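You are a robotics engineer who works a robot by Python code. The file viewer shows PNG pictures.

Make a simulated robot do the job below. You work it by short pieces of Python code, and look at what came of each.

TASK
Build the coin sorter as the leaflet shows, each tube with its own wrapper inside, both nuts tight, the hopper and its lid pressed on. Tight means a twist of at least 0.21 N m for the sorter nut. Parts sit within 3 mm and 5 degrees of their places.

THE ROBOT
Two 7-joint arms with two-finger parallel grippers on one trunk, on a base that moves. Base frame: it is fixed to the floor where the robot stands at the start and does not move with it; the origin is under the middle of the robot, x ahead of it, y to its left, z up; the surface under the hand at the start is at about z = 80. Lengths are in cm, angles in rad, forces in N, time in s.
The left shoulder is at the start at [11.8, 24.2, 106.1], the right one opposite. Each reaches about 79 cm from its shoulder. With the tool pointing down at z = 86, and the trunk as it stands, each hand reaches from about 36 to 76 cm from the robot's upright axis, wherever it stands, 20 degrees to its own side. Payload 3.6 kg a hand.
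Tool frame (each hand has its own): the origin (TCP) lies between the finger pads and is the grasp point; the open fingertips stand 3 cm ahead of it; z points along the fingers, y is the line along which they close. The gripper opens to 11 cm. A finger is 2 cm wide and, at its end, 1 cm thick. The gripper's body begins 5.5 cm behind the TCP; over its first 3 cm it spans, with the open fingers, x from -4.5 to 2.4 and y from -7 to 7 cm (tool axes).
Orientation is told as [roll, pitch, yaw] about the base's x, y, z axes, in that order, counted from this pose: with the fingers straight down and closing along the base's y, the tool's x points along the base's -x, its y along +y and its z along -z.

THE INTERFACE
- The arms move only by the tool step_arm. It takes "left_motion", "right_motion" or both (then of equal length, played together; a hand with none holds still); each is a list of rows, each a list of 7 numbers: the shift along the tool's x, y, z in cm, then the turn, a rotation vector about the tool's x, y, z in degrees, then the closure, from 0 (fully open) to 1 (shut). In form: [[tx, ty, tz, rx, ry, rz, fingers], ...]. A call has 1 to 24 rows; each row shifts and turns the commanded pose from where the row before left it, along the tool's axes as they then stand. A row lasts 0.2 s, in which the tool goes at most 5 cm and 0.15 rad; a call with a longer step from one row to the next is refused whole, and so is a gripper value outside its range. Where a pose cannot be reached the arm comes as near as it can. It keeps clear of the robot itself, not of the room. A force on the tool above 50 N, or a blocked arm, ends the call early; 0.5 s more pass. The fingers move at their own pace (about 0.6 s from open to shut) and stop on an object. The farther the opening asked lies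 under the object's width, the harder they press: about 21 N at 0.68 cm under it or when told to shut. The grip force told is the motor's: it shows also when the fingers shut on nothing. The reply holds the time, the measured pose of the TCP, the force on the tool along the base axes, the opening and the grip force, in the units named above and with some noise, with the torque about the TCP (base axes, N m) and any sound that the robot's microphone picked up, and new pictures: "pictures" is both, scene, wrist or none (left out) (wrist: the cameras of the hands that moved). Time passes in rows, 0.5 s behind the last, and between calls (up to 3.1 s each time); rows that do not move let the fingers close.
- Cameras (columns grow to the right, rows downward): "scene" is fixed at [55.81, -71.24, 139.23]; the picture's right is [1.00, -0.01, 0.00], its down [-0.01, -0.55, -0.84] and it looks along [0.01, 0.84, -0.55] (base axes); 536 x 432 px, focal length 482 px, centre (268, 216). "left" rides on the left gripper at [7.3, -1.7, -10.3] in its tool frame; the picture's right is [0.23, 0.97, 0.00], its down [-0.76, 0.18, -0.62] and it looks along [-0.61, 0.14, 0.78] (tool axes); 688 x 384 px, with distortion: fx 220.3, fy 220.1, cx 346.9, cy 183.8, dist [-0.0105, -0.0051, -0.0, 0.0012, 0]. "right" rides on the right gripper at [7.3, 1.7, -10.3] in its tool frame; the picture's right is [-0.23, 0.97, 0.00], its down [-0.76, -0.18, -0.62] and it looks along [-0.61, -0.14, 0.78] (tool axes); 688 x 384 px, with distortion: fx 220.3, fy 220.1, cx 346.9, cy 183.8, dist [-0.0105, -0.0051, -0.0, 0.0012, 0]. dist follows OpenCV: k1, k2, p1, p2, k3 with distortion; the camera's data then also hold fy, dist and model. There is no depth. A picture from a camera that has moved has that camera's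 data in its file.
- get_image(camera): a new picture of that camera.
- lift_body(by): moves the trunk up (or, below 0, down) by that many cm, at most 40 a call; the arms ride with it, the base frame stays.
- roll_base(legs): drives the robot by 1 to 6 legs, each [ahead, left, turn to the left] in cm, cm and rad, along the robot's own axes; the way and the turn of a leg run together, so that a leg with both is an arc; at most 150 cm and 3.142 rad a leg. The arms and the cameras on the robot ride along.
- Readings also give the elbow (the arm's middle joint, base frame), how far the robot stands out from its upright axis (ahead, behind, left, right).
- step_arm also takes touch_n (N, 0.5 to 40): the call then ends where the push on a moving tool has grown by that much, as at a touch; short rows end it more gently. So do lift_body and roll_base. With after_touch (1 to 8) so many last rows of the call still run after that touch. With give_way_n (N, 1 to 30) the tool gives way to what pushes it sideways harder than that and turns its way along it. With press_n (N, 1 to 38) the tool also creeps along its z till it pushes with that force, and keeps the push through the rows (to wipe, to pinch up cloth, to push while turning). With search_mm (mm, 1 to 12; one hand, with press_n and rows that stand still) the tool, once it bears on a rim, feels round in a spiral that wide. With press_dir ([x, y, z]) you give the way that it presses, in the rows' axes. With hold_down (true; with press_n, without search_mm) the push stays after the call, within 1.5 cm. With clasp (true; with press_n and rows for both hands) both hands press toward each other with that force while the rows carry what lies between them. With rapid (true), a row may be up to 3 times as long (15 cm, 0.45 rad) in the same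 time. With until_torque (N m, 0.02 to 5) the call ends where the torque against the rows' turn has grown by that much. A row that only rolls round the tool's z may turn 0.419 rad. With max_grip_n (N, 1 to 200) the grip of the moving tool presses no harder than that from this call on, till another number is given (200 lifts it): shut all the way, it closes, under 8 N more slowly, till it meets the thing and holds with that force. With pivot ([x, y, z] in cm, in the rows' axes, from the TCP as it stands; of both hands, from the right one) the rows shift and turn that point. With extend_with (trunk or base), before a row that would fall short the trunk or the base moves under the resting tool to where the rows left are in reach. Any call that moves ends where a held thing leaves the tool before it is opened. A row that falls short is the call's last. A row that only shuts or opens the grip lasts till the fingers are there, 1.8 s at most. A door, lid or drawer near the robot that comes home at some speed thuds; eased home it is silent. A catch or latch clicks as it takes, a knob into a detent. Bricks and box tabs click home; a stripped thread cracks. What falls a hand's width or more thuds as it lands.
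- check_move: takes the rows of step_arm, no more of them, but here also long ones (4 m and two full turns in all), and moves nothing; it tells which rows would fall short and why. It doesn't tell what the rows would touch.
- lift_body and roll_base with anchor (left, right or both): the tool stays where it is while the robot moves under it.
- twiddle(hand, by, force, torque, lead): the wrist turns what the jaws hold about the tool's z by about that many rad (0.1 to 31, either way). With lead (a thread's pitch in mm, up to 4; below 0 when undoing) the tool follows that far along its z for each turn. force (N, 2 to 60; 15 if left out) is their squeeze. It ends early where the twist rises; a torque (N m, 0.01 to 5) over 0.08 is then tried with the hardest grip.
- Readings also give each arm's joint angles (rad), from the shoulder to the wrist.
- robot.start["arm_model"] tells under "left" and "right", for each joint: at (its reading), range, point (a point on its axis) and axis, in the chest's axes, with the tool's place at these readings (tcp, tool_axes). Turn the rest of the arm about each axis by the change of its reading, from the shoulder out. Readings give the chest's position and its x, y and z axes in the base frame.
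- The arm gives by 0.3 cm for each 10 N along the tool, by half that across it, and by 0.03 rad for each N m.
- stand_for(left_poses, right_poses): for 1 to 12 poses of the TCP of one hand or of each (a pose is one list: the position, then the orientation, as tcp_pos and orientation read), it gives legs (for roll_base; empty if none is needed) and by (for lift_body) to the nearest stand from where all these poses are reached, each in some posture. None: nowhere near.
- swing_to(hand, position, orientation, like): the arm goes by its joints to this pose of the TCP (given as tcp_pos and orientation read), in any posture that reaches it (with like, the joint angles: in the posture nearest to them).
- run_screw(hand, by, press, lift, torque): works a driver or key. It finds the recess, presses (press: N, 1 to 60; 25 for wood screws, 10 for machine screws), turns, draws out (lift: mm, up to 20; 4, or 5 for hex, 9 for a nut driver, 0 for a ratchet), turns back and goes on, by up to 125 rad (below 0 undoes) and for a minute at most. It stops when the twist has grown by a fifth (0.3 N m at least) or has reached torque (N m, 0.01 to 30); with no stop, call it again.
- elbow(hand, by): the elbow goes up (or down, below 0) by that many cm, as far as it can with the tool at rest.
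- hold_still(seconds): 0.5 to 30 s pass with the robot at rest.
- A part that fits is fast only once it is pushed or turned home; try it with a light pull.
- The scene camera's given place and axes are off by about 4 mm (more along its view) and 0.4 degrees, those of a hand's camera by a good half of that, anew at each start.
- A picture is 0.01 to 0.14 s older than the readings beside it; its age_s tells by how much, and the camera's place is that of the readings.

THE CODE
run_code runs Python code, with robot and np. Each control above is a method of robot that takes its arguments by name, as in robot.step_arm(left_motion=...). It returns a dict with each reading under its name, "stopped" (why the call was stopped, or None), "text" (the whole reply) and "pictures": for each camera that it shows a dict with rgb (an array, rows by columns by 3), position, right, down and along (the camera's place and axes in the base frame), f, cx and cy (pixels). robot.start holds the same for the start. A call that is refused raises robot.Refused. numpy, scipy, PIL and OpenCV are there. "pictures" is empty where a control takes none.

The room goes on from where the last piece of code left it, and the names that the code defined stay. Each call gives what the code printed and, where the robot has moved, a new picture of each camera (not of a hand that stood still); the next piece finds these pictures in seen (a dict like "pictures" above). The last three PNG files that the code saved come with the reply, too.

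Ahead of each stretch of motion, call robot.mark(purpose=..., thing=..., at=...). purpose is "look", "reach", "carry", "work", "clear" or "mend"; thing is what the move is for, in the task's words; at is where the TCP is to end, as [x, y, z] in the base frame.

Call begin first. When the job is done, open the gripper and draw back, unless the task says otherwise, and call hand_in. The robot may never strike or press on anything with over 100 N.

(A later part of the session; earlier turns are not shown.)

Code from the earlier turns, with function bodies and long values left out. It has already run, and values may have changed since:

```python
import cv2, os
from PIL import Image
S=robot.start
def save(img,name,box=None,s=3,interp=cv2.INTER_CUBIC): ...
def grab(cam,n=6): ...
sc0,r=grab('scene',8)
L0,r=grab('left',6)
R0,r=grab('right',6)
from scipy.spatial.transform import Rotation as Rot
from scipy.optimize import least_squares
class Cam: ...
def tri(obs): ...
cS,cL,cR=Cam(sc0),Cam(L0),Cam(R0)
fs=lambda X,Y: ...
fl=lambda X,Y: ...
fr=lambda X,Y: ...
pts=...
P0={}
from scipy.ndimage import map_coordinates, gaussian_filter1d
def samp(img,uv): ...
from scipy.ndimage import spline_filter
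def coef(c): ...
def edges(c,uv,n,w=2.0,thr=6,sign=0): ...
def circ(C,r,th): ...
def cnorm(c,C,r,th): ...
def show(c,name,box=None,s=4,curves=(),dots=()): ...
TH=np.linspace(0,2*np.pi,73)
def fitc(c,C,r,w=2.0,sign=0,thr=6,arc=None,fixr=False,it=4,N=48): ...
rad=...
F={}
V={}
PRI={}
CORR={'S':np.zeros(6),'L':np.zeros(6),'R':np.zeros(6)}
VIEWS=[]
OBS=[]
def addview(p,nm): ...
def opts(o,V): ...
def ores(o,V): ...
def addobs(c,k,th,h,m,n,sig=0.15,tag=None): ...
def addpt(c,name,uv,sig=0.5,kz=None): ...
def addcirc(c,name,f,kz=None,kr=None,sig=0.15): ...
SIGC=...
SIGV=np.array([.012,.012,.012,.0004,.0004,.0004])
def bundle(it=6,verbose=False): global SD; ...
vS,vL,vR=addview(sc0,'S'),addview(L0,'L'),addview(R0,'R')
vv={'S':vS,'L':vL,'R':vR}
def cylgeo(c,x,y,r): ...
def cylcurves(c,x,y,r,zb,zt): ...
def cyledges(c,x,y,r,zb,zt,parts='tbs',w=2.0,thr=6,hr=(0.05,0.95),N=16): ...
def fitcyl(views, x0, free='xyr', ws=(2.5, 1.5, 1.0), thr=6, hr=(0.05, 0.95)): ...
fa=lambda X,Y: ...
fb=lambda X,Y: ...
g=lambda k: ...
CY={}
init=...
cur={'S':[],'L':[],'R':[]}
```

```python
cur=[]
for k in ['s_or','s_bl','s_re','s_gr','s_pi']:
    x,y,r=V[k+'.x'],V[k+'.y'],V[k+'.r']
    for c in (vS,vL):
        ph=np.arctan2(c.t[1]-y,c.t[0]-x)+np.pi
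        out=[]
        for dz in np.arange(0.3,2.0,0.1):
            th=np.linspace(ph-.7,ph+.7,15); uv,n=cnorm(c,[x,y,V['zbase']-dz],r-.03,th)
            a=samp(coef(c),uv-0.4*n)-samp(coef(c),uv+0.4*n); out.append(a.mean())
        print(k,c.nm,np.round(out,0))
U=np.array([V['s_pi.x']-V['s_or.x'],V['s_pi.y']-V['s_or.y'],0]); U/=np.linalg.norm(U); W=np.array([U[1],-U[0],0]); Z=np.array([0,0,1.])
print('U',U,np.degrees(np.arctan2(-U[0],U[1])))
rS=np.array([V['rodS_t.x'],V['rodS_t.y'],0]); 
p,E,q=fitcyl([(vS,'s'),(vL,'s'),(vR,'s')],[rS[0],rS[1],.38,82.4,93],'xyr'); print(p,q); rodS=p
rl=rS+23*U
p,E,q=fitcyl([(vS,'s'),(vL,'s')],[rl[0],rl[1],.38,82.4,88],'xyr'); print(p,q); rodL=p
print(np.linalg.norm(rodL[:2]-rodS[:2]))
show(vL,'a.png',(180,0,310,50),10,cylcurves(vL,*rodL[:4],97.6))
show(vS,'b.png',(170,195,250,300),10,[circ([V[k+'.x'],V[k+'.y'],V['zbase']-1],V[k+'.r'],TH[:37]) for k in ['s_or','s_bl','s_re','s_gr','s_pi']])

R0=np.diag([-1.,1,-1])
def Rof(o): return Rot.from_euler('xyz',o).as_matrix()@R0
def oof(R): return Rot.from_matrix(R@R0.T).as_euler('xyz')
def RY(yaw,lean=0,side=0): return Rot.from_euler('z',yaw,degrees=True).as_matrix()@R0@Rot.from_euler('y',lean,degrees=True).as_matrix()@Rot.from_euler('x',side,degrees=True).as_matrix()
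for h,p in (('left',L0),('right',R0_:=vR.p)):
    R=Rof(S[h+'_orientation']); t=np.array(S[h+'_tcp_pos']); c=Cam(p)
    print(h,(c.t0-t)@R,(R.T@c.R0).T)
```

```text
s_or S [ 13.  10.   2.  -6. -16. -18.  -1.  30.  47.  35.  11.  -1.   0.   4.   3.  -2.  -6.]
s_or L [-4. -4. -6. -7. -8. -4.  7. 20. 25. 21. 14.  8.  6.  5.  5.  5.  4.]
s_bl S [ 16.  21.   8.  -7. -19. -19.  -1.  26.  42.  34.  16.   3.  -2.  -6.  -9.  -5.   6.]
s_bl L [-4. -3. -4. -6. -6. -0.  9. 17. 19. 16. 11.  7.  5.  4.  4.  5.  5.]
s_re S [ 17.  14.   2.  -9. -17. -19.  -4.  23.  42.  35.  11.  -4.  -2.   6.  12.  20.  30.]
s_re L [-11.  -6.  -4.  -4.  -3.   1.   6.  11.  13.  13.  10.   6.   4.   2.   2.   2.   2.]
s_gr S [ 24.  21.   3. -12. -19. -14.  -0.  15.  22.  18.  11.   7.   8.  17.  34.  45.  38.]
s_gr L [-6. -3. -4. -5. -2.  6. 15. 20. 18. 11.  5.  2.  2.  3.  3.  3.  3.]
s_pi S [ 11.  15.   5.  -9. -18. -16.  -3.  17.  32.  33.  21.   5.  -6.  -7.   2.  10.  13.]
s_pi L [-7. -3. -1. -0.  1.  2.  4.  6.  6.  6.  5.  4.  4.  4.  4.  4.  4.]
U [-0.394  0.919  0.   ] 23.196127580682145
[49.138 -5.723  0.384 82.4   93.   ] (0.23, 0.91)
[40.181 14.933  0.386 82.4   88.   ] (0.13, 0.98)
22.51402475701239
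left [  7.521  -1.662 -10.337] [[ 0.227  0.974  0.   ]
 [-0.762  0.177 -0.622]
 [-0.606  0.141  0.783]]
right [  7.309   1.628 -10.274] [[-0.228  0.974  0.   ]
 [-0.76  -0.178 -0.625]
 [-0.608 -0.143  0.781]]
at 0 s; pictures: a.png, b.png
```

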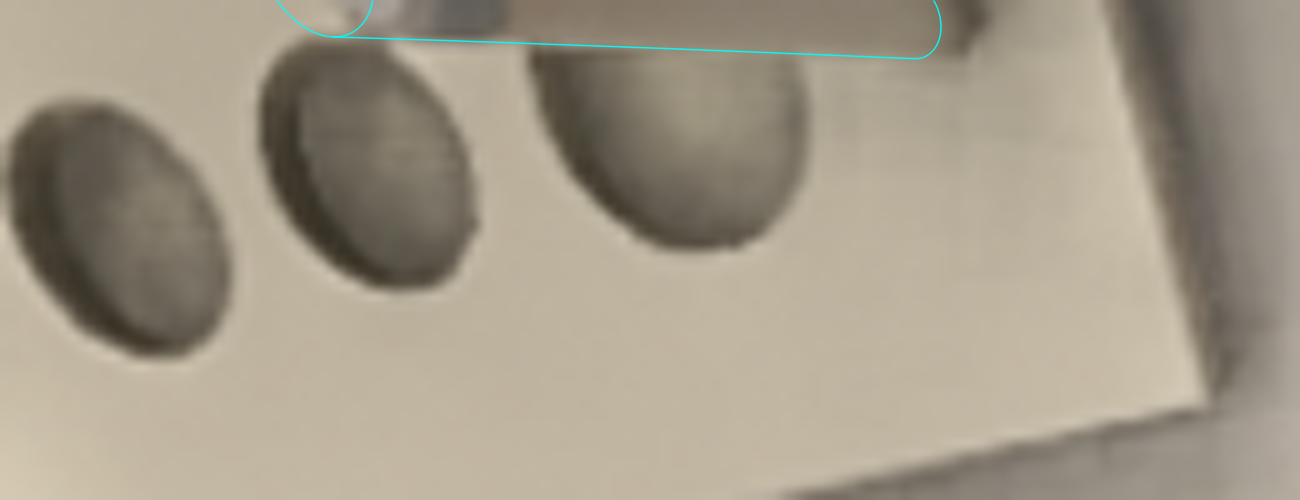

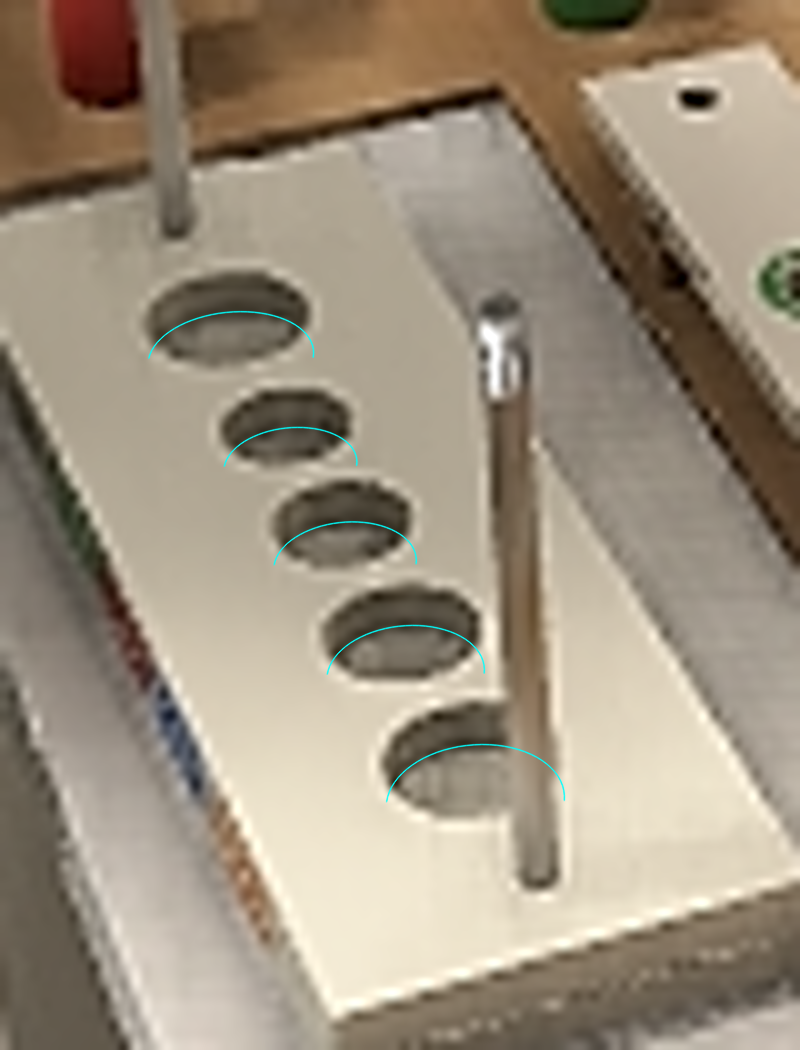

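```python
for i in range(4):
    r=robot.get_image(camera='left'); p=r['pictures']['left']; print(r.keys() if i==0 else '',p['position'],np.round(p['along']*1000,1))
print(S['left_tcp_pos'],S['left_orientation'])
from scipy.spatial.transform import Slerp
from scipy.interpolate import PchipInterpolator, CubicSpline
ST={}; CMD={}; GRIP={'left':0.,'right':0.}
def upd(r):
    for h in ('left','right'):
        if h+'_tcp_pos' in r: ST[h]=(np.array(r[h+'_tcp_pos'],float),Rof(r[h+'_orientation']))
    global LAST; LAST=r
upd(S)
for h in ST: CMD[h]=(ST[h][0].copy(),ST[h][1].copy())
def torows(h,poses,start=None):
    p,R=start or CMD[h]; rows=[]
    for q,Q,g in poses:
        rows.append([*(R.T@(q-p)).tolist(),*np.degrees(Rot.from_matrix(R.T@Q).as_rotvec()).tolist(),float(np.clip(g,0,1))]); p,R=q,Q
    return rows
def clo(w): return 1-w/11.
def path(h,wps,vmax=4.0,wmax=0.135,rad=3.0,start=None,g0=None,ease=True,nmin=2):
    """wps: list of (pos,R or None,closure or None); rounded corners, eased ends"""
    p,R=start or CMD[h]; g=GRIP[h] if g0 is None else g0
    Ps=[np.array(p,float)];Rs=[R];Gs=[g]
    for w in wps:
        w=list(w)+[None]*(3-len(w)); Ps.append(np.array(w[0],float)); Rs.append(Rs[-1] if w[1] is None else w[1]); Gs.append(Gs[-1] if w[2] is None else w[2])
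    Ps=np.array(Ps); rv=[Rot.from_matrix(Rs[i].T@Rs[i+1]).magnitude() for i in range(len(Rs)-1)]
    dl=np.linalg.norm(np.diff(Ps,axis=0),axis=1)
    seg=np.maximum(np.maximum(dl/vmax,np.array(rv)/wmax),1e-3); s=np.r_[0,np.cumsum(seg)]
    sl=Slerp(s,Rot.from_matrix(np.array(Rs)))
    def lin(t): return np.array([np.interp(t,s,Ps[:,k]) for k in range(3)])
    def pos(t):
        for i in range(1,len(Ps)-1):
            a=min(0.5,rad/max(dl[i-1],1e-6))*seg[i-1]; b=min(0.5,rad/max(dl[i],1e-6))*seg[i]
            if s[i]-a<t<s[i]+b:
                f=(t-s[i]+a)/(a+b); return (1-f)**2*lin(s[i]-a)+2*f*(1-f)*Ps[i]+f*f*lin(s[i]+b)
        return lin(t)
    n=max(int(np.ceil(s[-1]+(1.6 if ease else 0)-1e-6)),nmin)
    while True:
        v=np.ones(n)
        if ease and n>=4: v[[0,-1]]=0.4; v[[1,-2]]=0.8
        ts=np.minimum(np.cumsum(v)/v.sum()*s[-1],s[-1])
        out=[(pos(t),sl(t).as_matrix(),np.interp(t,s,Gs)) for t in ts]
        rows=np.array(torows(h,out,(p,R)))
        if np.linalg.norm(rows[:,:3],axis=1).max()<4.95 and np.linalg.norm(rows[:,3:6],axis=1).max()<8.5: return out
        n+=1
def brief(r,h):
    p,R=ST[h]; cp,cR=CMD[h]
    print(h,'t',r.get('clock'),'pos',p.round(2),'err',(p-cp).round(2),'rot err',np.degrees(Rot.from_matrix(R@cR.T).as_rotvec()).round(2),'F',r[h+'_wrist_force'],'M',r[h+'_moment'],'w',r[h+'_gripper_width'],'g',r[h+'_grip_force'],'STOP' if r['stopped'] else '',r['stopped'] or '')
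def run(h=None,poses=None,other=None,quiet=False,**kw):
    plan={h:list(poses)}
    if other: plan[other[0]]=list(other[1])
    n=max(len(v) for v in plan.values())
    for k in plan: plan[k]+= [plan[k][-1]]*(n-len(plan[k]))
    for i in range(0,n,24):
        r=robot.step_arm(**{k+'_motion':torows(k,v[i:i+24]) for k,v in plan.items()},**kw); upd(r)
        for k,v in plan.items():
            e=v[i:i+24][-1]; GRIP[k]=e[2]
            CMD[k]=(ST[k][0].copy(),ST[k][1].copy()) if (r['stopped'] or 'press_n' in kw or 'give_way_n' in kw) else (e[0].copy(),e[1].copy())
            if not quiet: brief(r,k)
        if r['stopped']: break
    return r
def chk(h,poses,start=None):
    poses=poses if len(poses)<=24 else [poses[int(i)] for i in np.linspace(0,len(poses)-1,24)]
    r=robot.check_move(**{h+'_motion':torows(h,poses)}); print(r['text'])
YAW=23.2-90
Rp=RY(YAW-15,25)
cup=CY['t_pi']; G=np.array([cup[0],cup[1],cup[4]-0.9]); tcp=G-1.7*Rp[:,2]
ps=path('right',[(tcp+[0,0,16],RY(YAW-5,20),clo(6)),(tcp+[0,0,7],Rp,clo(5.2))]); print(len(ps),tcp)
chk('right',ps+[(tcp,Rp,0.5)])
Rq=RY(YAW,25); tq=np.array([V['s_pi.x'],V['s_pi.y'],84.5])-1.7*Rq[:,2]
chk('right',ps[::2]+[(tcp,Rp,0.5),(tcp+[0,0,15],Rp,.5),(tq+[0,0,15],Rq,.5),(tq,Rq,.5)])
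```

```text
dict_keys(['stopped', 'text', 'taken', 'pictures']) [ 38.7   24.38 117.82] [ 607.8  142.2 -781.3]
 [ 38.7   24.38 117.82] [ 607.8  142.2 -781.3]
 [ 38.7   24.38 117.82] [ 607.8  142.2 -781.3]
 [ 38.7   24.38 117.82] [ 607.8  142.2 -781.3]
[46.24, 26.06, 107.5] [0.001, -0.002, 0.001]
14 [ 57.792 -27.955  84.864]
every row is in reach
every row is in reach
at 0 s; pictures: scene
```

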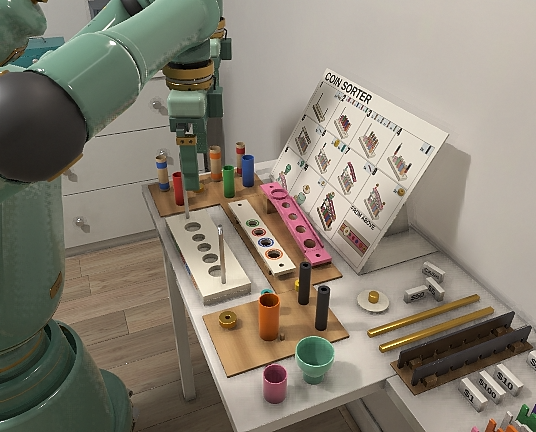

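```python
az=np.arctan2(0.2272,0.9738); el=np.arccos(0.7818)
def mount(s):
    r=np.array([s*np.sin(az),np.cos(az),0]); a=np.array([-np.sin(el)*np.cos(az),s*np.sin(el)*np.sin(az),np.cos(el)])
    return np.array([7.3,-s*1.7,-10.3]),np.array([r,np.cross(a,r),a]).T
MNT={'left':mount(1),'right':mount(-1)}; NM={'left':'L','right':'R'}
def tcp_from(h,c):
    tm,Rm=MNT[h]; R=c.R0@Rm.T; return c.t0-R@tm,R
MLOG={'left':[],'right':[]}
def sync(h,log=True):
    p=robot.get_image(camera=h)['pictures'][h]; c=Cam(p)
    if log and h+'_tcp_pos' in LAST:
        R=Rof(LAST[h+'_orientation']); t=np.array(LAST[h+'_tcp_pos']); q,Q=tcp_from(h,c)
        MLOG[h].append(np.r_[(t-q)@Q,Rot.from_matrix(Q.T@R).as_rotvec()])
    ST[h]=tcp_from(h,c); return ST[h]
for h in ('left','right'):
    print(sync(h)[0],oof(ST[h][1])); CMD[h]=(ST[h][0].copy(),ST[h][1].copy())
def run(h=None,poses=None,other=None,quiet=False,**kw):
    plan={h:list(poses)}
    if other: plan[other[0]]=list(other[1])
    n=max(len(v) for v in plan.values())
    for k in plan: plan[k]+= [plan[k][-1]]*(n-len(plan[k]))
    for i in range(0,n,24):
        r=robot.step_arm(**{k+'_motion':torows(k,v[i:i+24]) for k,v in plan.items()},**kw); upd(r)
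        for k in ('left','right'): sync(k)
        for k,v in plan.items():
            e=v[i:i+24][-1]; GRIP[k]=e[2]
            CMD[k]=(ST[k][0].copy(),ST[k][1].copy()) if (r['stopped'] or 'press_n' in kw or 'give_way_n' in kw) else (e[0].copy(),e[1].copy())
            if not quiet: brief(r,k)
        if r['stopped']: break
    return r
def look(h,n=3):
    p,_=grab(h,n); c=addview(p,NM.get(h,'S'))
    if h in NM: c.tool=tcp_from(h,c)
    return c
Rp=RY(-97,25); tcp=G-1.7*Rp[:,2]
ps=path('right',[(tcp+[0,0,15],RY(-85,22),clo(5.5)),(tcp+[0,0,7],Rp,clo(4.8))],rad=5)
chk('right',ps)
robot.mark(purpose='reach',thing='pink tube',at=tcp.tolist())
r=run('right',ps); print(r['text'])
```

```text
[ 46.007  26.087 107.526] [ 0.    -0.001  0.   ]
[ 46.414  -5.927 108.235] [0.    0.001 0.   ]
every row is in reach
right t 3.9 pos [ 57.6  -27.89  91.94] err [-0.01  0.07  0.07] rot err [-0.04 -0.1  -0.06] F [0.3, 0.5, 0.5] M [0.02, 0.02, -0.03] w 4.76 g 0.0  
clock: 3.9
left_tcp_pos: [46.26, 26.05, 107.51]
left_orientation: [0.001, 0.0, 0.001]
left_wrist_force: [0.5, 0.0, -1.1]
left_moment: [-0.03, -0.01, 0.02]
left_gripper_width: 11.01
left_grip_force: 0.0
left_joint angles: [2.606, 0.93, -1.848, 1.895, 2.861, -2.182, 1.717]
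left_elbow: [27.75, 47.57, 120.01]
right_tcp_pos: [57.69, -27.95, 91.87]
right_orientation: [0.001, 0.434, -1.696]
right_wrist_force: [0.3, 0.5, 0.5]
right_moment: [0.02, 0.02, -0.03]
right_gripper_width: 4.76
right_grip_force: 0.0
right_joint angles: [1.984, 1.007, -1.665, 1.581, -1.62, 1.566, -1.379]
right_elbow: [30.61, -49.16, 108.58]
right joints allow a turn about the tool's z of: [4.363, -1.571]
trunk travel left (down, up): [-18.0, 58.3]
robot x, y, heading: [-0.06, 0.18, -0.001]
stands out: [63.2, 27.0, 54.6, 55.7]
chest position: [9.97, 0.07, 106.69]
chest axes: [[0.9612, 0.0, -0.2759], [0.0, 1.0, 0.0001], [0.2759, -0.0001, 0.9612]]
at 4 s; pictures: scene, right
```

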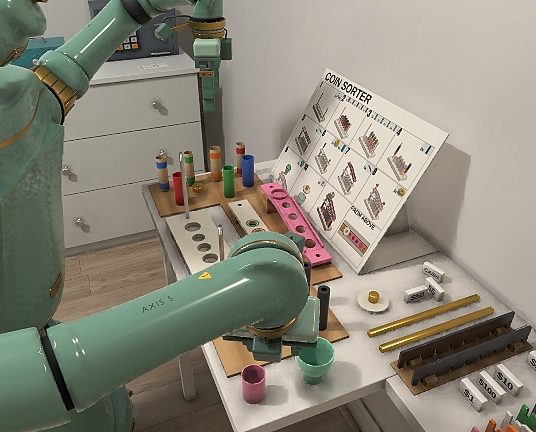

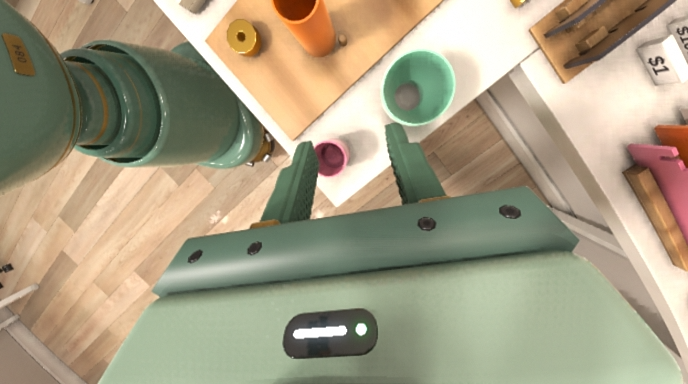

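```python
vS1=look('scene',6); vR1=look('right',4)
print(MLOG)
save(vS1.rgb,'a.png',(150,0,260,130),8)
d=np.abs(vS1.rgb.astype(int)-vS.rgb.astype(int)).astype(np.uint8)
save(np.hstack([vS1.rgb[130:432,130:536],d[130:432,130:536]]),'b.png',None,2)
xy=vS1.onz(np.array([254,372.]),84.3)
p,E,q=fitcyl([(vS1,'tbs'),(vR1,'tr')],[xy[0],xy[1],1.66,80.1,84.3],'xyrbt'); print(p,q)
cur=cylcurves(vR1,*p)
for k in ['t_or','nutR']: cur+=cylcurves(vR1,*CY[k])
show(vR1,'c.png',(180,0,480,220),5,cur)
```

```text
{'left': [array([-0.233, -0.027,  0.026, -0.001, -0.001, -0.001]), array([-0.229, -0.027,  0.022, -0.   ,  0.   , -0.001])], 'right': [array([ 0.004,  0.087, -0.015, -0.001,  0.001, -0.001]), array([-0.076,  0.101,  0.04 , -0.   , -0.002,  0.002])]}
[ 54.645 -27.01    1.621  79.617  84.005] (0.16, 0.94)
at 4 s; pictures: a.png, b.png, c.png
```

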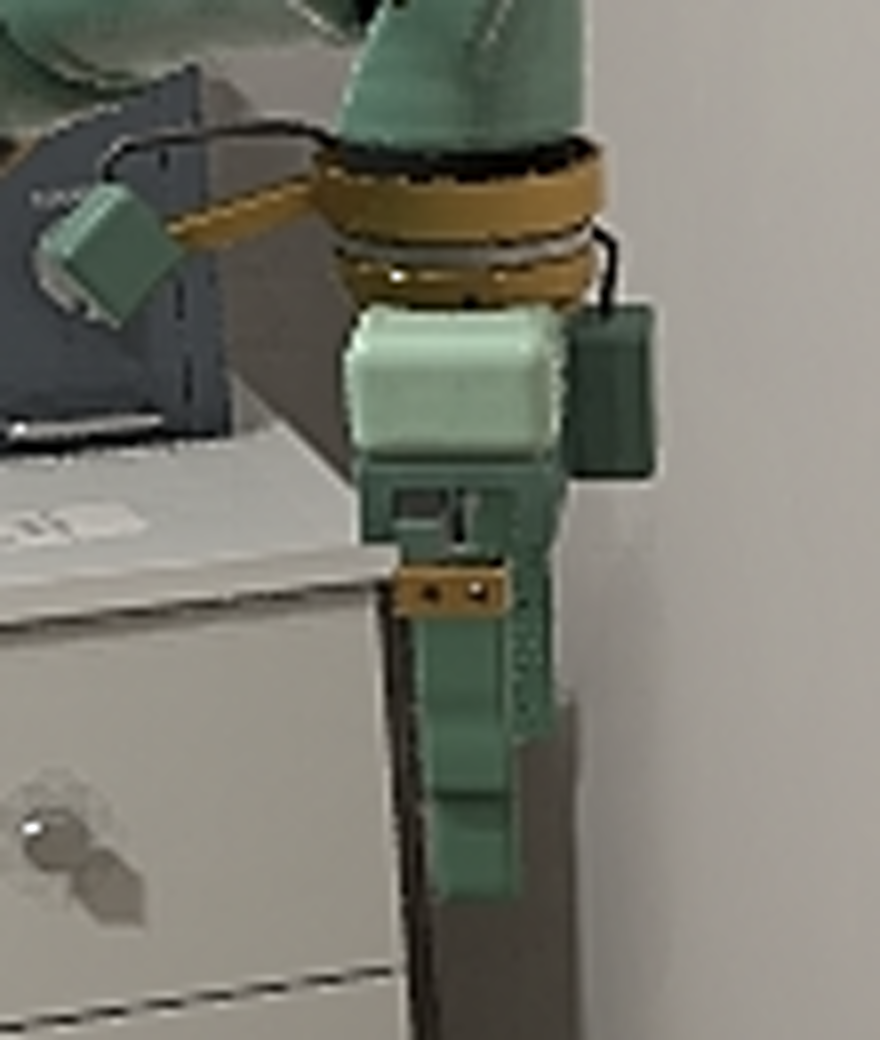

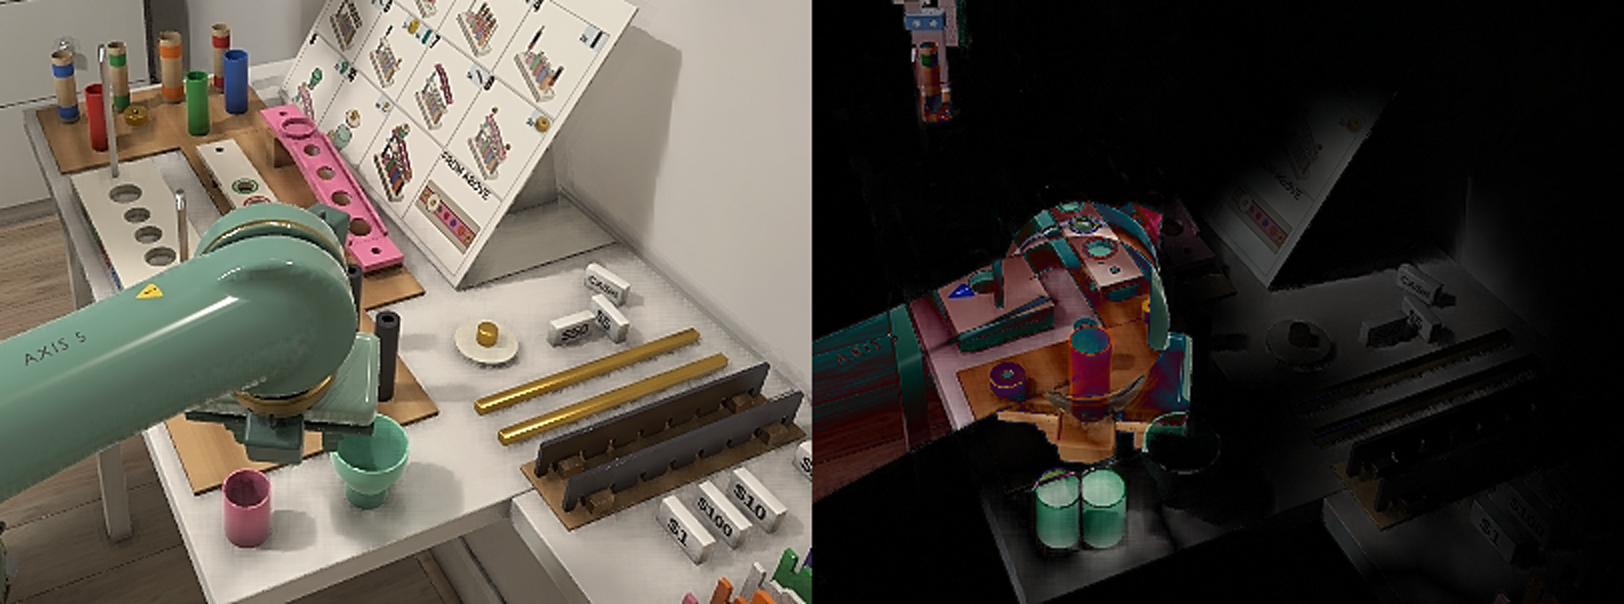

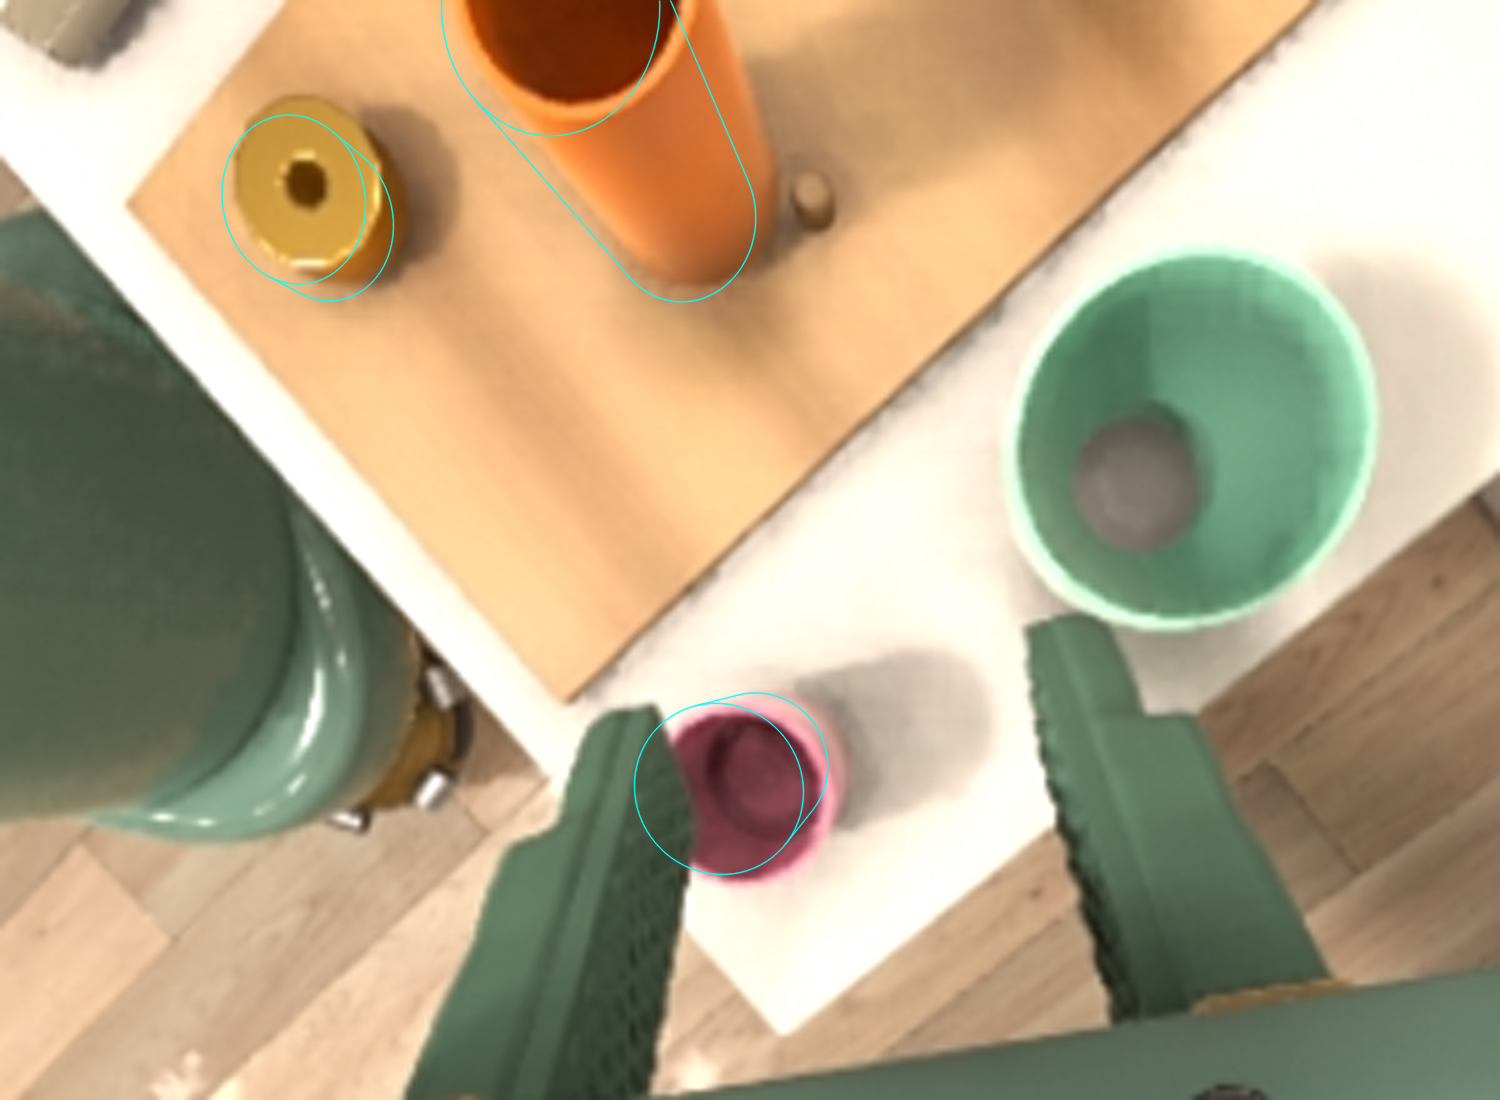

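```python
def dropobs(tag,c=None):
    OBS[:]=[o for o in OBS if not(o['tag']==tag and (c is None or o['c'] is c))]
def setcyl(k,p,ri=None):
    for a,v in zip(['x','y','r','zb','z'],p): V[k+'.'+a]=float(v)
    if ri: V[k+'.ri']=ri
def getcyl(k): return np.array([V[k+'.'+a] for a in ['x','y','r','zb','z']])
def mcyl(c,k,parts='bs',inner=True,uv=None,w=2.0,hr=(0.05,0.95),arc=None,sig=0.25,pr=True,thr=6):
    """measure cylinder k in view c; uv = pixel guess of the top centre"""
    p=getcyl(k); out=[k,c.nm,c.id]
    if uv is not None: p[:2]=c.onz(np.array(uv,float),p[4])[:2]
    if inner:
        f=fitc(c,[p[0],p[1],p[4]],V[k+'.ri'],w=w,sign=1,arc=arc,thr=thr)
        if f is not None and f['frac']>0.3:
            addobs(c,(k+'.x',k+'.y',k+'.ri',k+'.z',k+'.z'),f['th'],0,f['m'],f['n'],0.15,k); out+=['in',f['C'][:2].round(2),round(f['r'],2),round(f['rms'],2),round(f['frac'],2)]; p[:2]=f['C'][:2]
    if parts:
        q,E,qq=fitcyl([(c,parts)],p,'xy' if inner else 'xyr',ws=(1.5,1.2) if inner else (w,1.5,1.0),hr=hr,thr=thr)
        for _,(th,h,m,n) in E: addobs(c,(k+'.x',k+'.y',k+'.r',k+'.zb',k+'.z'),th,h,m,n,sig*1.5,k)
        out+=['out',q[:3].round(2),qq]
    if pr: print(*out)
for k in ['nutR','t_or','teal','blk1','blk2','t_gr','t_bl','w_or_t','w_re_t']: dropobs(k)
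RI={'t_gr':1.1,'t_bl':1.27,'t_or':1.42,'t_re':1.15,'blk1':.45,'blk2':.45,'teal':.45,'yel':.45,'nutR':.37,'nutL':.37,'p_or':1.28,'p_re':1.0,'p_bl':1.12,'p_gr':.95}
for k in CY: setcyl(k,CY[k],RI.get(k,1.5))
V['t_or.r']=1.56; V['t_re.r']=1.3; V['t_gr.r']=1.26
for k in ['t_gr','t_bl','t_or','blk1','blk2']:
    for c in (vS,vL,vR): mcyl(c,k,w=1.2)
mcyl(vS,'teal','',w=1.2); mcyl(vL,'teal',w=1.2); mcyl(vR,'teal',w=1.2)
for c in (vS,vL,vR): mcyl(c,'nutR','ts',w=1.2)
fc=lambda X,Y:np.array([180+X/5-.5,Y/5-.5])
mcyl(vR1,'nutR','ts',uv=fc(306,185))
V['t_or.x'],V['t_or.y']=CY['t_or'][:2]
uv=vR1.proj([*CY['t_or'][:2],88.05])+[4.2,-3]
mcyl(vR1,'t_or',uv=uv,w=3)
addpt(vR1,'m1',fc(127,205),0.4,'zmat'); addpt(vR1,'m2',fc(566,702),0.4,'zmat')
bundle(10,True)
setcyl('cup',[54.7,-27.0,1.65,80.0,84.2],1.5)
mcyl(vS1,'cup',w=1.5); mcyl(vR1,'cup','',uv=fc(739,793),w=2,arc=(-2.2,1.8))
bundle(10,True)
for k in ['cup','t_or','t_gr','t_bl','blk1','blk2','nutR','teal']: print(k,getcyl(k).round(2),round(V[k+'.ri'],2),round(SD[k+'.x'],2),round(SD[k+'.y'],2),round(SD[k+'.z'],2))
print(V['zbase'],V['zmat'])
cur=[]
for k in ['t_or','nutR','cup']: cur+=cylcurves(vR1,*getcyl(k))
show(vR1,'c.png',(180,0,480,220),5,cur)
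```

```text
t_gr S 0 in [48.44 27.58] 1.14 0.16 0.9 out [48.35 27.59  1.26] (0.17, 0.89)
t_gr L 1 in [48.42 27.54] 1.14 0.15 1.0 out [48.32 27.5   1.26] (0.25, 0.68)
t_gr R 2 in [48.37 27.61] 1.16 0.15 1.0 out [48.36 27.55  1.26] (0.27, 0.66)
t_bl S 0 in [52.79 32.76] 1.32 0.2 0.9 out [52.73 32.76  1.42] (0.12, 0.98)
t_bl L 1 in [52.83 32.86] 1.36 0.21 0.81 out [52.73 32.79  1.42] (0.17, 0.87)
t_bl R 2 in [52.73 32.89] 1.38 0.22 0.92 out [52.71 32.8   1.42] (0.26, 0.62)
t_or S 0 in [ 57.01 -16.35] 1.46 0.2 1.0 out [ 57.04 -16.22   1.56] (0.34, 0.66)
t_or L 1 in [ 57.06 -16.4 ] 1.46 0.15 1.0 out [ 57.08 -16.45   1.56] (0.25, 0.88)
t_or R 2 in [ 57.09 -16.41] 1.44 0.15 1.0 out [ 57.03 -16.49   1.56] (0.24, 0.89)
blk1 S 0 in [63.18 -8.85] 0.41 0.17 1.0 out [63.2  -8.81  0.95] (0.12, 0.96)
blk1 L 1 in [63.24 -8.86] 0.4 0.12 0.75 out [63.2  -8.8   0.95] (0.11, 0.83)
blk1 R 2 in [63.23 -8.83] 0.4 0.08 0.83 out [63.21 -8.83  0.95] (0.06, 1.0)
blk2 S 0 in [ 65.58 -14.84] 0.43 0.21 1.0 out [ 65.59 -14.84   0.95] (0.11, 1.0)
blk2 L 1 in [ 65.64 -14.85] 0.39 0.21 1.0 out [ 65.6  -14.8    0.95] (0.06, 0.9)
blk2 R 2 in [ 65.68 -14.87] 0.44 0.11 0.85 out [ 65.67 -14.88   0.95] (0.11, 1.0)
teal S 0 in [ 56.75 -11.55] 0.52 0.16 0.81
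teal L 1 in [ 56.69 -11.33] 0.42 0.06 1.0 out [ 56.75 -11.41   0.94] (0.14, 0.92)
teal R 2 in [ 56.71 -11.43] 0.43 0.07 1.0 out [ 56.75 -11.41   0.94] (0.09, 0.98)
nutR S 0 in [ 50.24 -14.  ] 0.38 0.12 1.0 out [ 50.3  -13.96   1.45] (0.16, 0.87)
nutR L 1 in [ 50.26 -13.96] 0.39 0.09 1.0 out [ 50.27 -13.96   1.45] (0.13, 0.88)
nutR R 2 in [ 50.28 -14.01] 0.37 0.13 1.0 out [ 50.32 -14.01   1.45] (0.07, 1.0)
nutR R 4 in [ 50.65 -13.82] 0.41 0.12 1.0 out [ 50.68 -13.73   1.45] (0.38, 0.7)
t_or R 4 in [ 57.48 -16.14] 1.49 0.11 0.4 out [ 57.5  -16.2    1.56] (0.41, 0.6)
S [ 0.377 -0.032 -0.168] [ 0.1    0.194 -0.236] sd [0.115 0.11  0.16 ] [0.054 0.085 0.081]
L [-0.182  0.024  0.464] [-0.143 -0.194 -0.145] sd [0.106 0.086 0.122] [0.068 0.076 0.081]
R [-0.112  0.172  0.136] [-0.172 -0.058 -0.144] sd [0.055 0.064 0.109] [0.066 0.068 0.081]
chi2 399.0 n 138
cup S 3 in [ 54.99 -27.2 ] 1.55 0.17 0.96 out [ 55.01 -27.35   1.65] (0.2, 0.85)
cup R 4 in [ 54.86 -27.45] 1.57 0.17 0.96
S [ 0.376 -0.07  -0.215] [ 0.07   0.197 -0.204] sd [0.115 0.109 0.159] [0.052 0.084 0.08 ]
L [-0.142  0.035  0.461] [-0.119 -0.182 -0.145] sd [0.105 0.085 0.122] [0.067 0.076 0.081]
R [-0.08   0.192  0.134] [-0.123 -0.073 -0.176] sd [0.053 0.064 0.109] [0.063 0.067 0.08 ]
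chi2 419.6 n 143
cup [ 54.97 -27.45   1.61  80.03  84.49] 1.54 0.04 0.04 0.12
t_or [ 57.35 -16.5    1.56  80.62  88.08] 1.45 0.05 0.04 0.12
t_gr [48.63 27.34  1.25 80.71 88.14] 1.14 0.08 0.12 0.12
t_bl [53.   32.63  1.42 80.74 88.2 ] 1.36 0.09 0.13 0.12
blk1 [63.49 -8.96  0.95 80.65 88.82] 0.4 0.06 0.05 0.12
blk2 [ 65.9  -14.96   0.95  80.66  88.82] 0.41 0.06 0.05 0.12
nutR [ 50.57 -14.12   1.45  75.6   82.09] 0.39 0.04 0.04 0.12
teal [ 57.03 -11.55   0.94  80.6   84.99] 0.44 0.05 0.05 0.12
82.3959526296554 80.38861241430779
at 4 s; pictures: c.png
```

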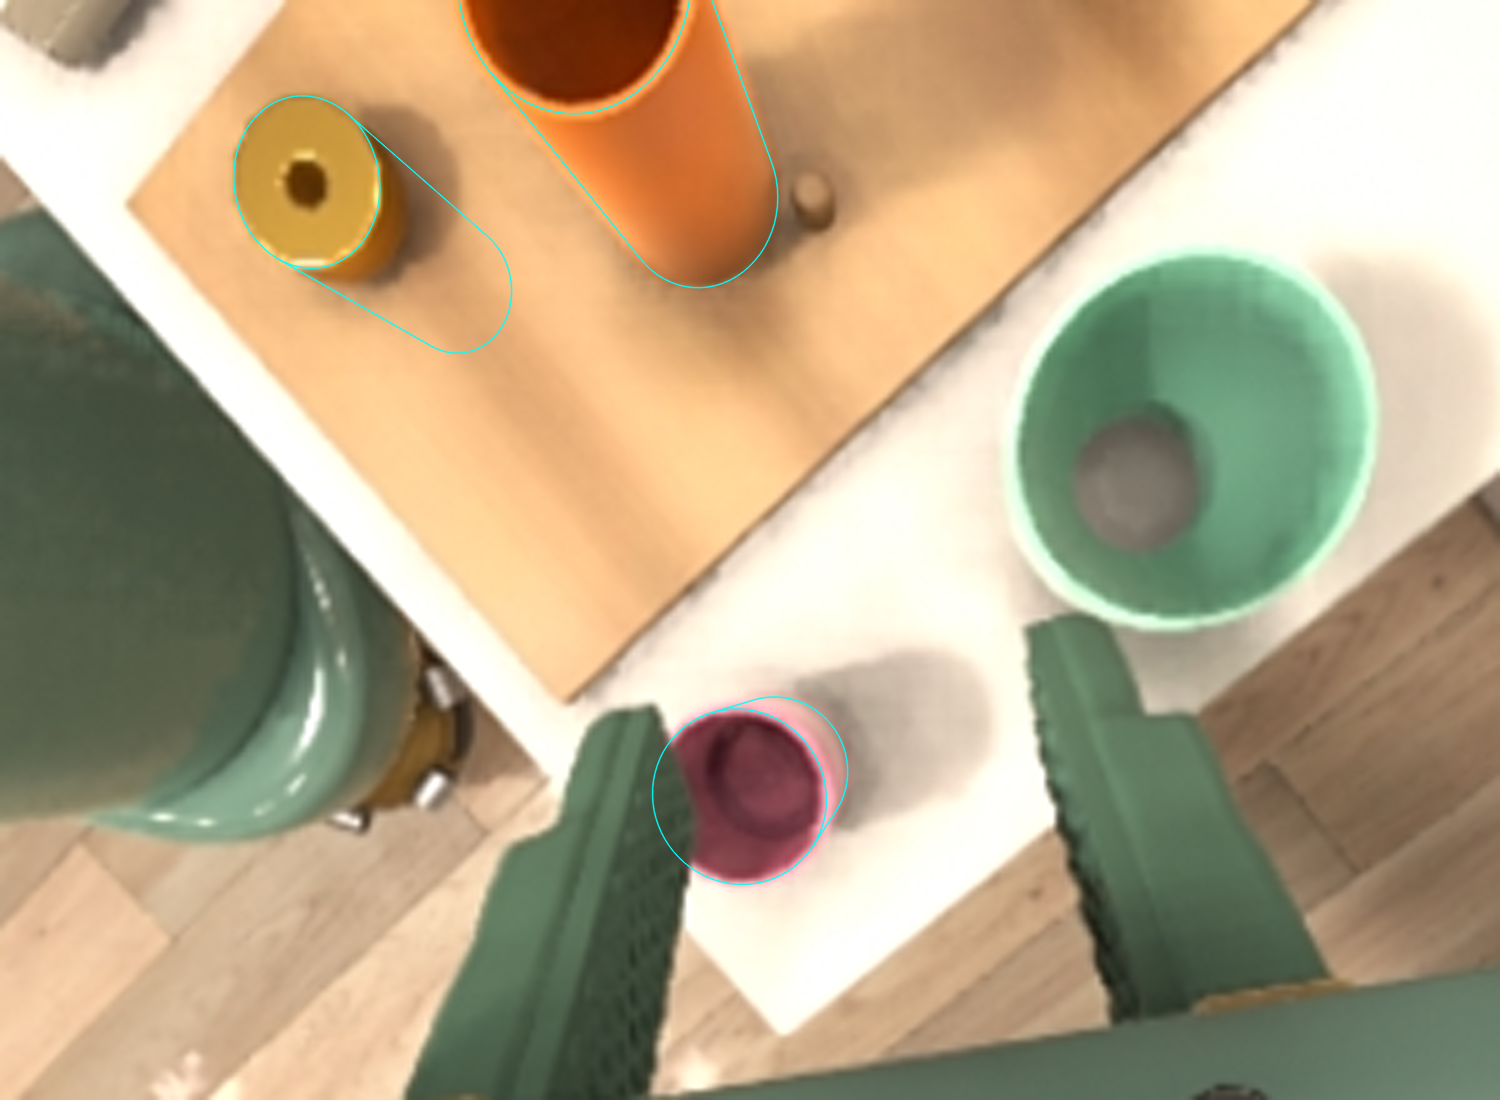

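```python
for k in ['nutR','nutL']: V[k+'.zb']=80.7; PRI[k+'.zb']=(80.7,0.05)
def toolcam(c,h):
    # camera c expressed in the tool frame (as derived from the camera's given pose)
    d=Cam(c.p); p,R=tcp_from(h,c); d.R=R.T@c.R; d.t=R.T@(c.t-p); d.nm='T'; return d
def fing(w,yo=0,xo=0,zo=0):
    out=[]
    for s in (-1,1):
        y=s*w/2+yo
        out.append(np.array([[1,y,-3],[1,y,3],[-1,y,3],[-1,y,-3]])+[xo,0,zo])
        out.append(np.array([[1,y,3],[1,y+s,3],[1,y+s,1]])+[xo,0,zo])
    return out
ims=[]
for c,h,w in ((vR,'right',11.01),(vR1,'right',4.76),(vL,'left',11.01)):
    t=toolcam(c,h); row=[]
    for s in (-1,1):
        uv=t.proj([0.5,s*w/2,2.5]).astype(int); row.append(show(t,None,(uv[0]-25,uv[1]-18,uv[0]+25,uv[1]+32),9,fing(w)))
    ims.append(np.vstack(row))
Image.fromarray(np.hstack(ims)).save('a.png')
```

```text
at 4 s; pictures: a.png
```

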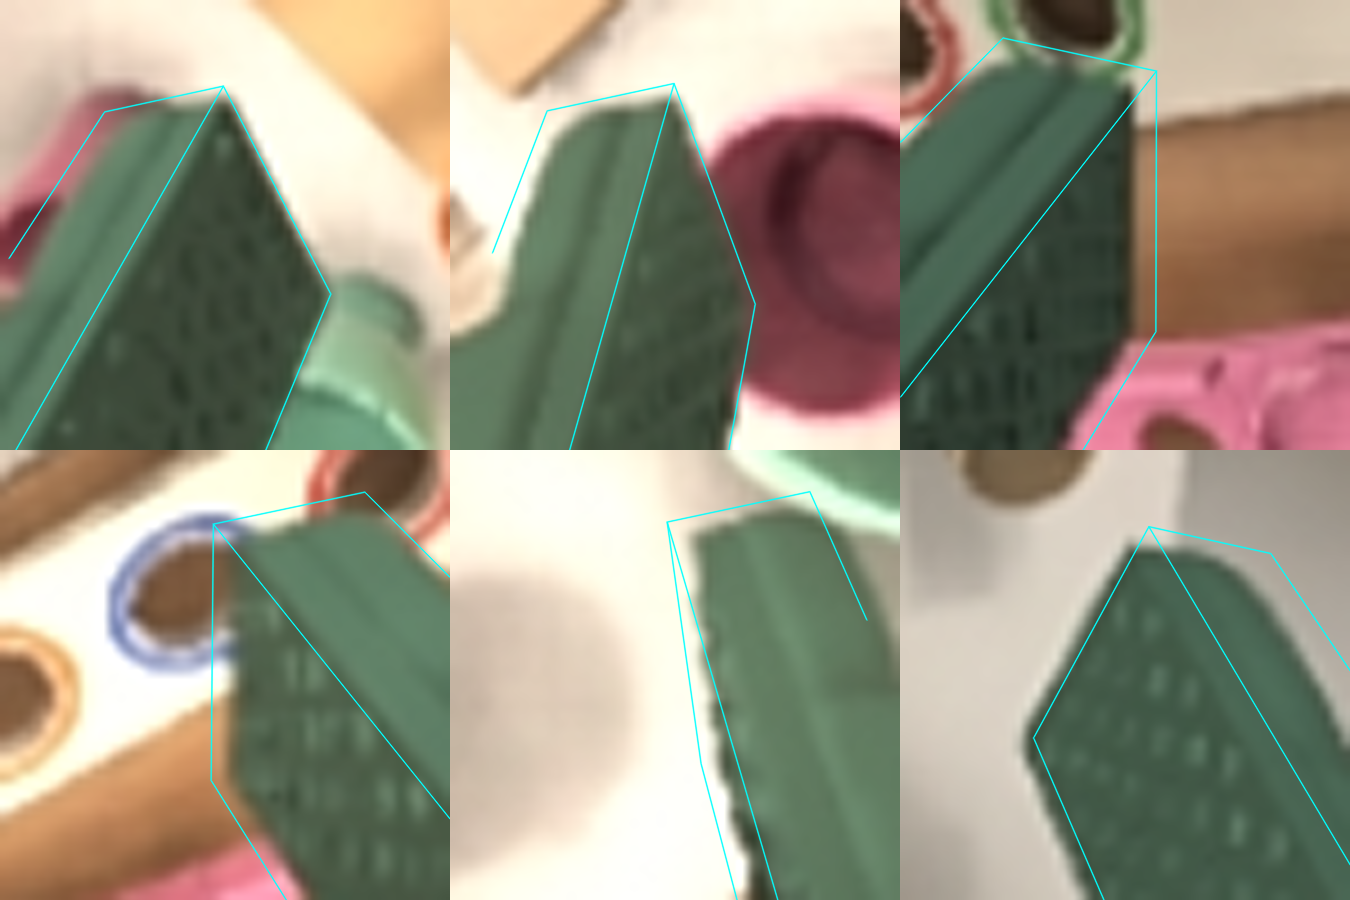

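```python
def remount(h):
    m=np.mean(MLOG[h],0); tm,Rm=MNT[h]
    dR=Rot.from_rotvec(m[3:]).as_matrix() if len(MLOG[h])>8 else np.eye(3)
    MNT[h]=(dR.T@(tm-m[:3]),dR.T@Rm)
    rv=Rot.from_matrix(dR).as_rotvec()
    MLOG[h]=[np.r_[a[:3]-m[:3],a[3:]-rv] for a in MLOG[h]]
    for D in (ST,CMD):
        p,R=D[h]; D[h]=(p+R@m[:3],R@dR)
    print(h,'mount',MNT[h][0],'n',len(MLOG[h]),'sd',np.std(MLOG[h],0))
remount('left'); remount('right')
def rebase(h):
    # take the measured pose as the commanded one (rows are relative)
    CMD[h]=(ST[h][0].copy(),ST[h][1].copy())
rebase('right')
c=getcyl('cup'); G=np.array([c[0],c[1],c[4]-1.0]); tcp=G-1.75*Rp[:,2]; print(tcp)
ps=path('right',[(tcp+[0,0,4.2],Rp),(tcp,Rp)],vmax=1.8,rad=1.5)
ps+=[(tcp,Rp,GRIP['right']),(tcp,Rp,1.0)]
robot.mark(purpose='reach',thing='pink tube',at=tcp.tolist())
r=run('right',ps,max_grip_n=12)
```

```text
left mount [  7.531  -1.673 -10.324] n 2 sd [0.002 0.    0.002 0.    0.001 0.   ]
right mount [  7.336   1.606 -10.313] n 2 sd [0.04  0.007 0.027 0.    0.002 0.002]
[ 54.882 -28.18   85.081]
right t 6.7 pos [ 54.84 -28.17  84.96] err [-0.05  0.01 -0.12] rot err [-0.02  0.07 -0.14] F [-0.4, -0.2, 2.1] M [0.0, 0.03, 0.0] w 3.31 g 12.4
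at 7 s; pictures: scene, right
```

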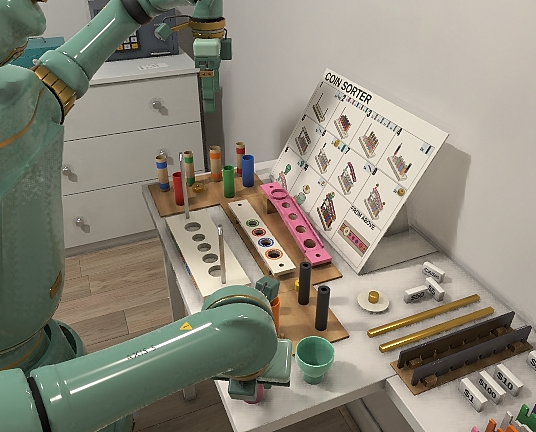

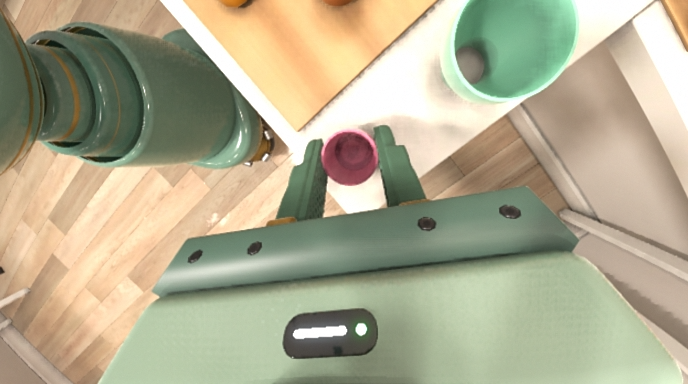

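```python
vR2=look('right',3)
def corner(c,uv,s=3):
    g=cv2.cvtColor(c.rgb,cv2.COLOR_RGB2GRAY).astype(np.float32)
    return cv2.cornerSubPix(g,np.float32([[uv]]),(s,s),(-1,-1),(3,50,0.001))[0,0]
print(vR2.proj([V['m2.x'],V['m2.y'],V['zmat']]),corner(vR2,(298,131)))
f=fitc(vR2,[V['cup.x'],V['cup.y'],V['cup.z']],V['cup.ri'],w=2,sign=1); print({k:f[k] for k in ['C','r','rms','frac']})
f2=fitc(vR2,[V['cup.x'],V['cup.y'],V['cup.z']],1.68,w=1.2); print({k:f2[k] for k in ['C','r','rms','frac']})
p,R=ST['right']; print('in tool',(f['C']-p)@R)
# hopper rim: inner edge
V['hop.x'],V['hop.y'],V['hop.z']=tri([(vS1,np.array([314.7,351.5])),(vR1,fc(1192,438))])[0]; V['hop.r']=2.62; print(V['hop.x'],V['hop.y'],V['hop.z'])
cur=[]
for c in (vS1,vR1,vR2,vL):
    g=fitc(c,[V['hop.x'],V['hop.y'],V['hop.z']],2.62,w=2.5,sign=1); print(c.nm,{k:g[k] for k in ['C','r','rms','frac']})
    if c is not vL: addcirc(c,'hop',g)
    if c is vR2: cur.append(circ(g['C'],g['r'],TH))
bundle(6,True); print(V['hop.x'],V['hop.y'],V['hop.z'],V['hop.r'])
f=fitc(vR2,[V['cup.x'],V['cup.y'],V['cup.z']],V['cup.ri'],w=2,sign=1); print({k:f[k] for k in ['C','r','rms','frac']},getcyl('cup'),(f['C']-p)@R)
show(vR2,'a.png',(270,0,600,220),4,cur+[circ(f['C'],f['r'],TH)])
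```

```text
[294.754 129.939] [296.581 131.725]
{'C': array([ 54.885, -27.594,  84.495]), 'r': np.float64(1.5847028066793996), 'rms': np.float64(0.23989564236130323), 'frac': np.float64(0.625)}
{'C': array([ 54.923, -27.509,  84.495]), 'r': np.float64(1.6675664321832224), 'rms': np.float64(0.24071141756182154), 'frac': np.float64(0.8333333333333334)}
in tool [ 0.326 -0.022  0.661]
63.87748625412682 -24.297479888362233 85.30361514384141
S {'C': array([ 63.827, -24.139,  85.304]), 'r': np.float64(2.615864990618873), 'rms': np.float64(0.15087798803121608), 'frac': np.float64(0.6666666666666666)}
R {'C': array([ 63.874, -24.356,  85.304]), 'r': np.float64(2.6494026366000067), 'rms': np.float64(0.14401410562309244), 'frac': np.float64(1.0)}
R {'C': array([ 63.804, -24.526,  85.304]), 'r': np.float64(2.422844749767282), 'rms': np.float64(0.2184341585775814), 'frac': np.float64(0.25)}
L {'C': array([ 63.989, -24.838,  85.304]), 'r': np.float64(2.5763873305315164), 'rms': np.float64(0.16628445909332423), 'frac': np.float64(1.0)}
S [ 0.355 -0.062 -0.214] [ 0.071  0.22  -0.189] sd [0.112 0.107 0.14 ] [0.05  0.083 0.078]
L [-0.155  0.055  0.481] [-0.116 -0.193 -0.116] sd [0.085 0.082 0.12 ] [0.067 0.074 0.079]
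R [-0.082  0.208  0.16 ] [-0.097 -0.08  -0.147] sd [0.048 0.063 0.105] [0.061 0.065 0.079]
chi2 462.8 n 146
63.80014696762887 -24.372990629233087 85.55806646804896 2.6039388176280536
{'C': array([ 54.884, -27.51 ,  84.479]), 'r': np.float64(1.4971512870716097), 'rms': np.float64(0.18143698845929934), 'frac': np.float64(0.5208333333333334)} [ 54.971 -27.44    1.609  80.017  84.479] [ 0.395 -0.034  0.71 ]
at 7 s; pictures: a.png
```

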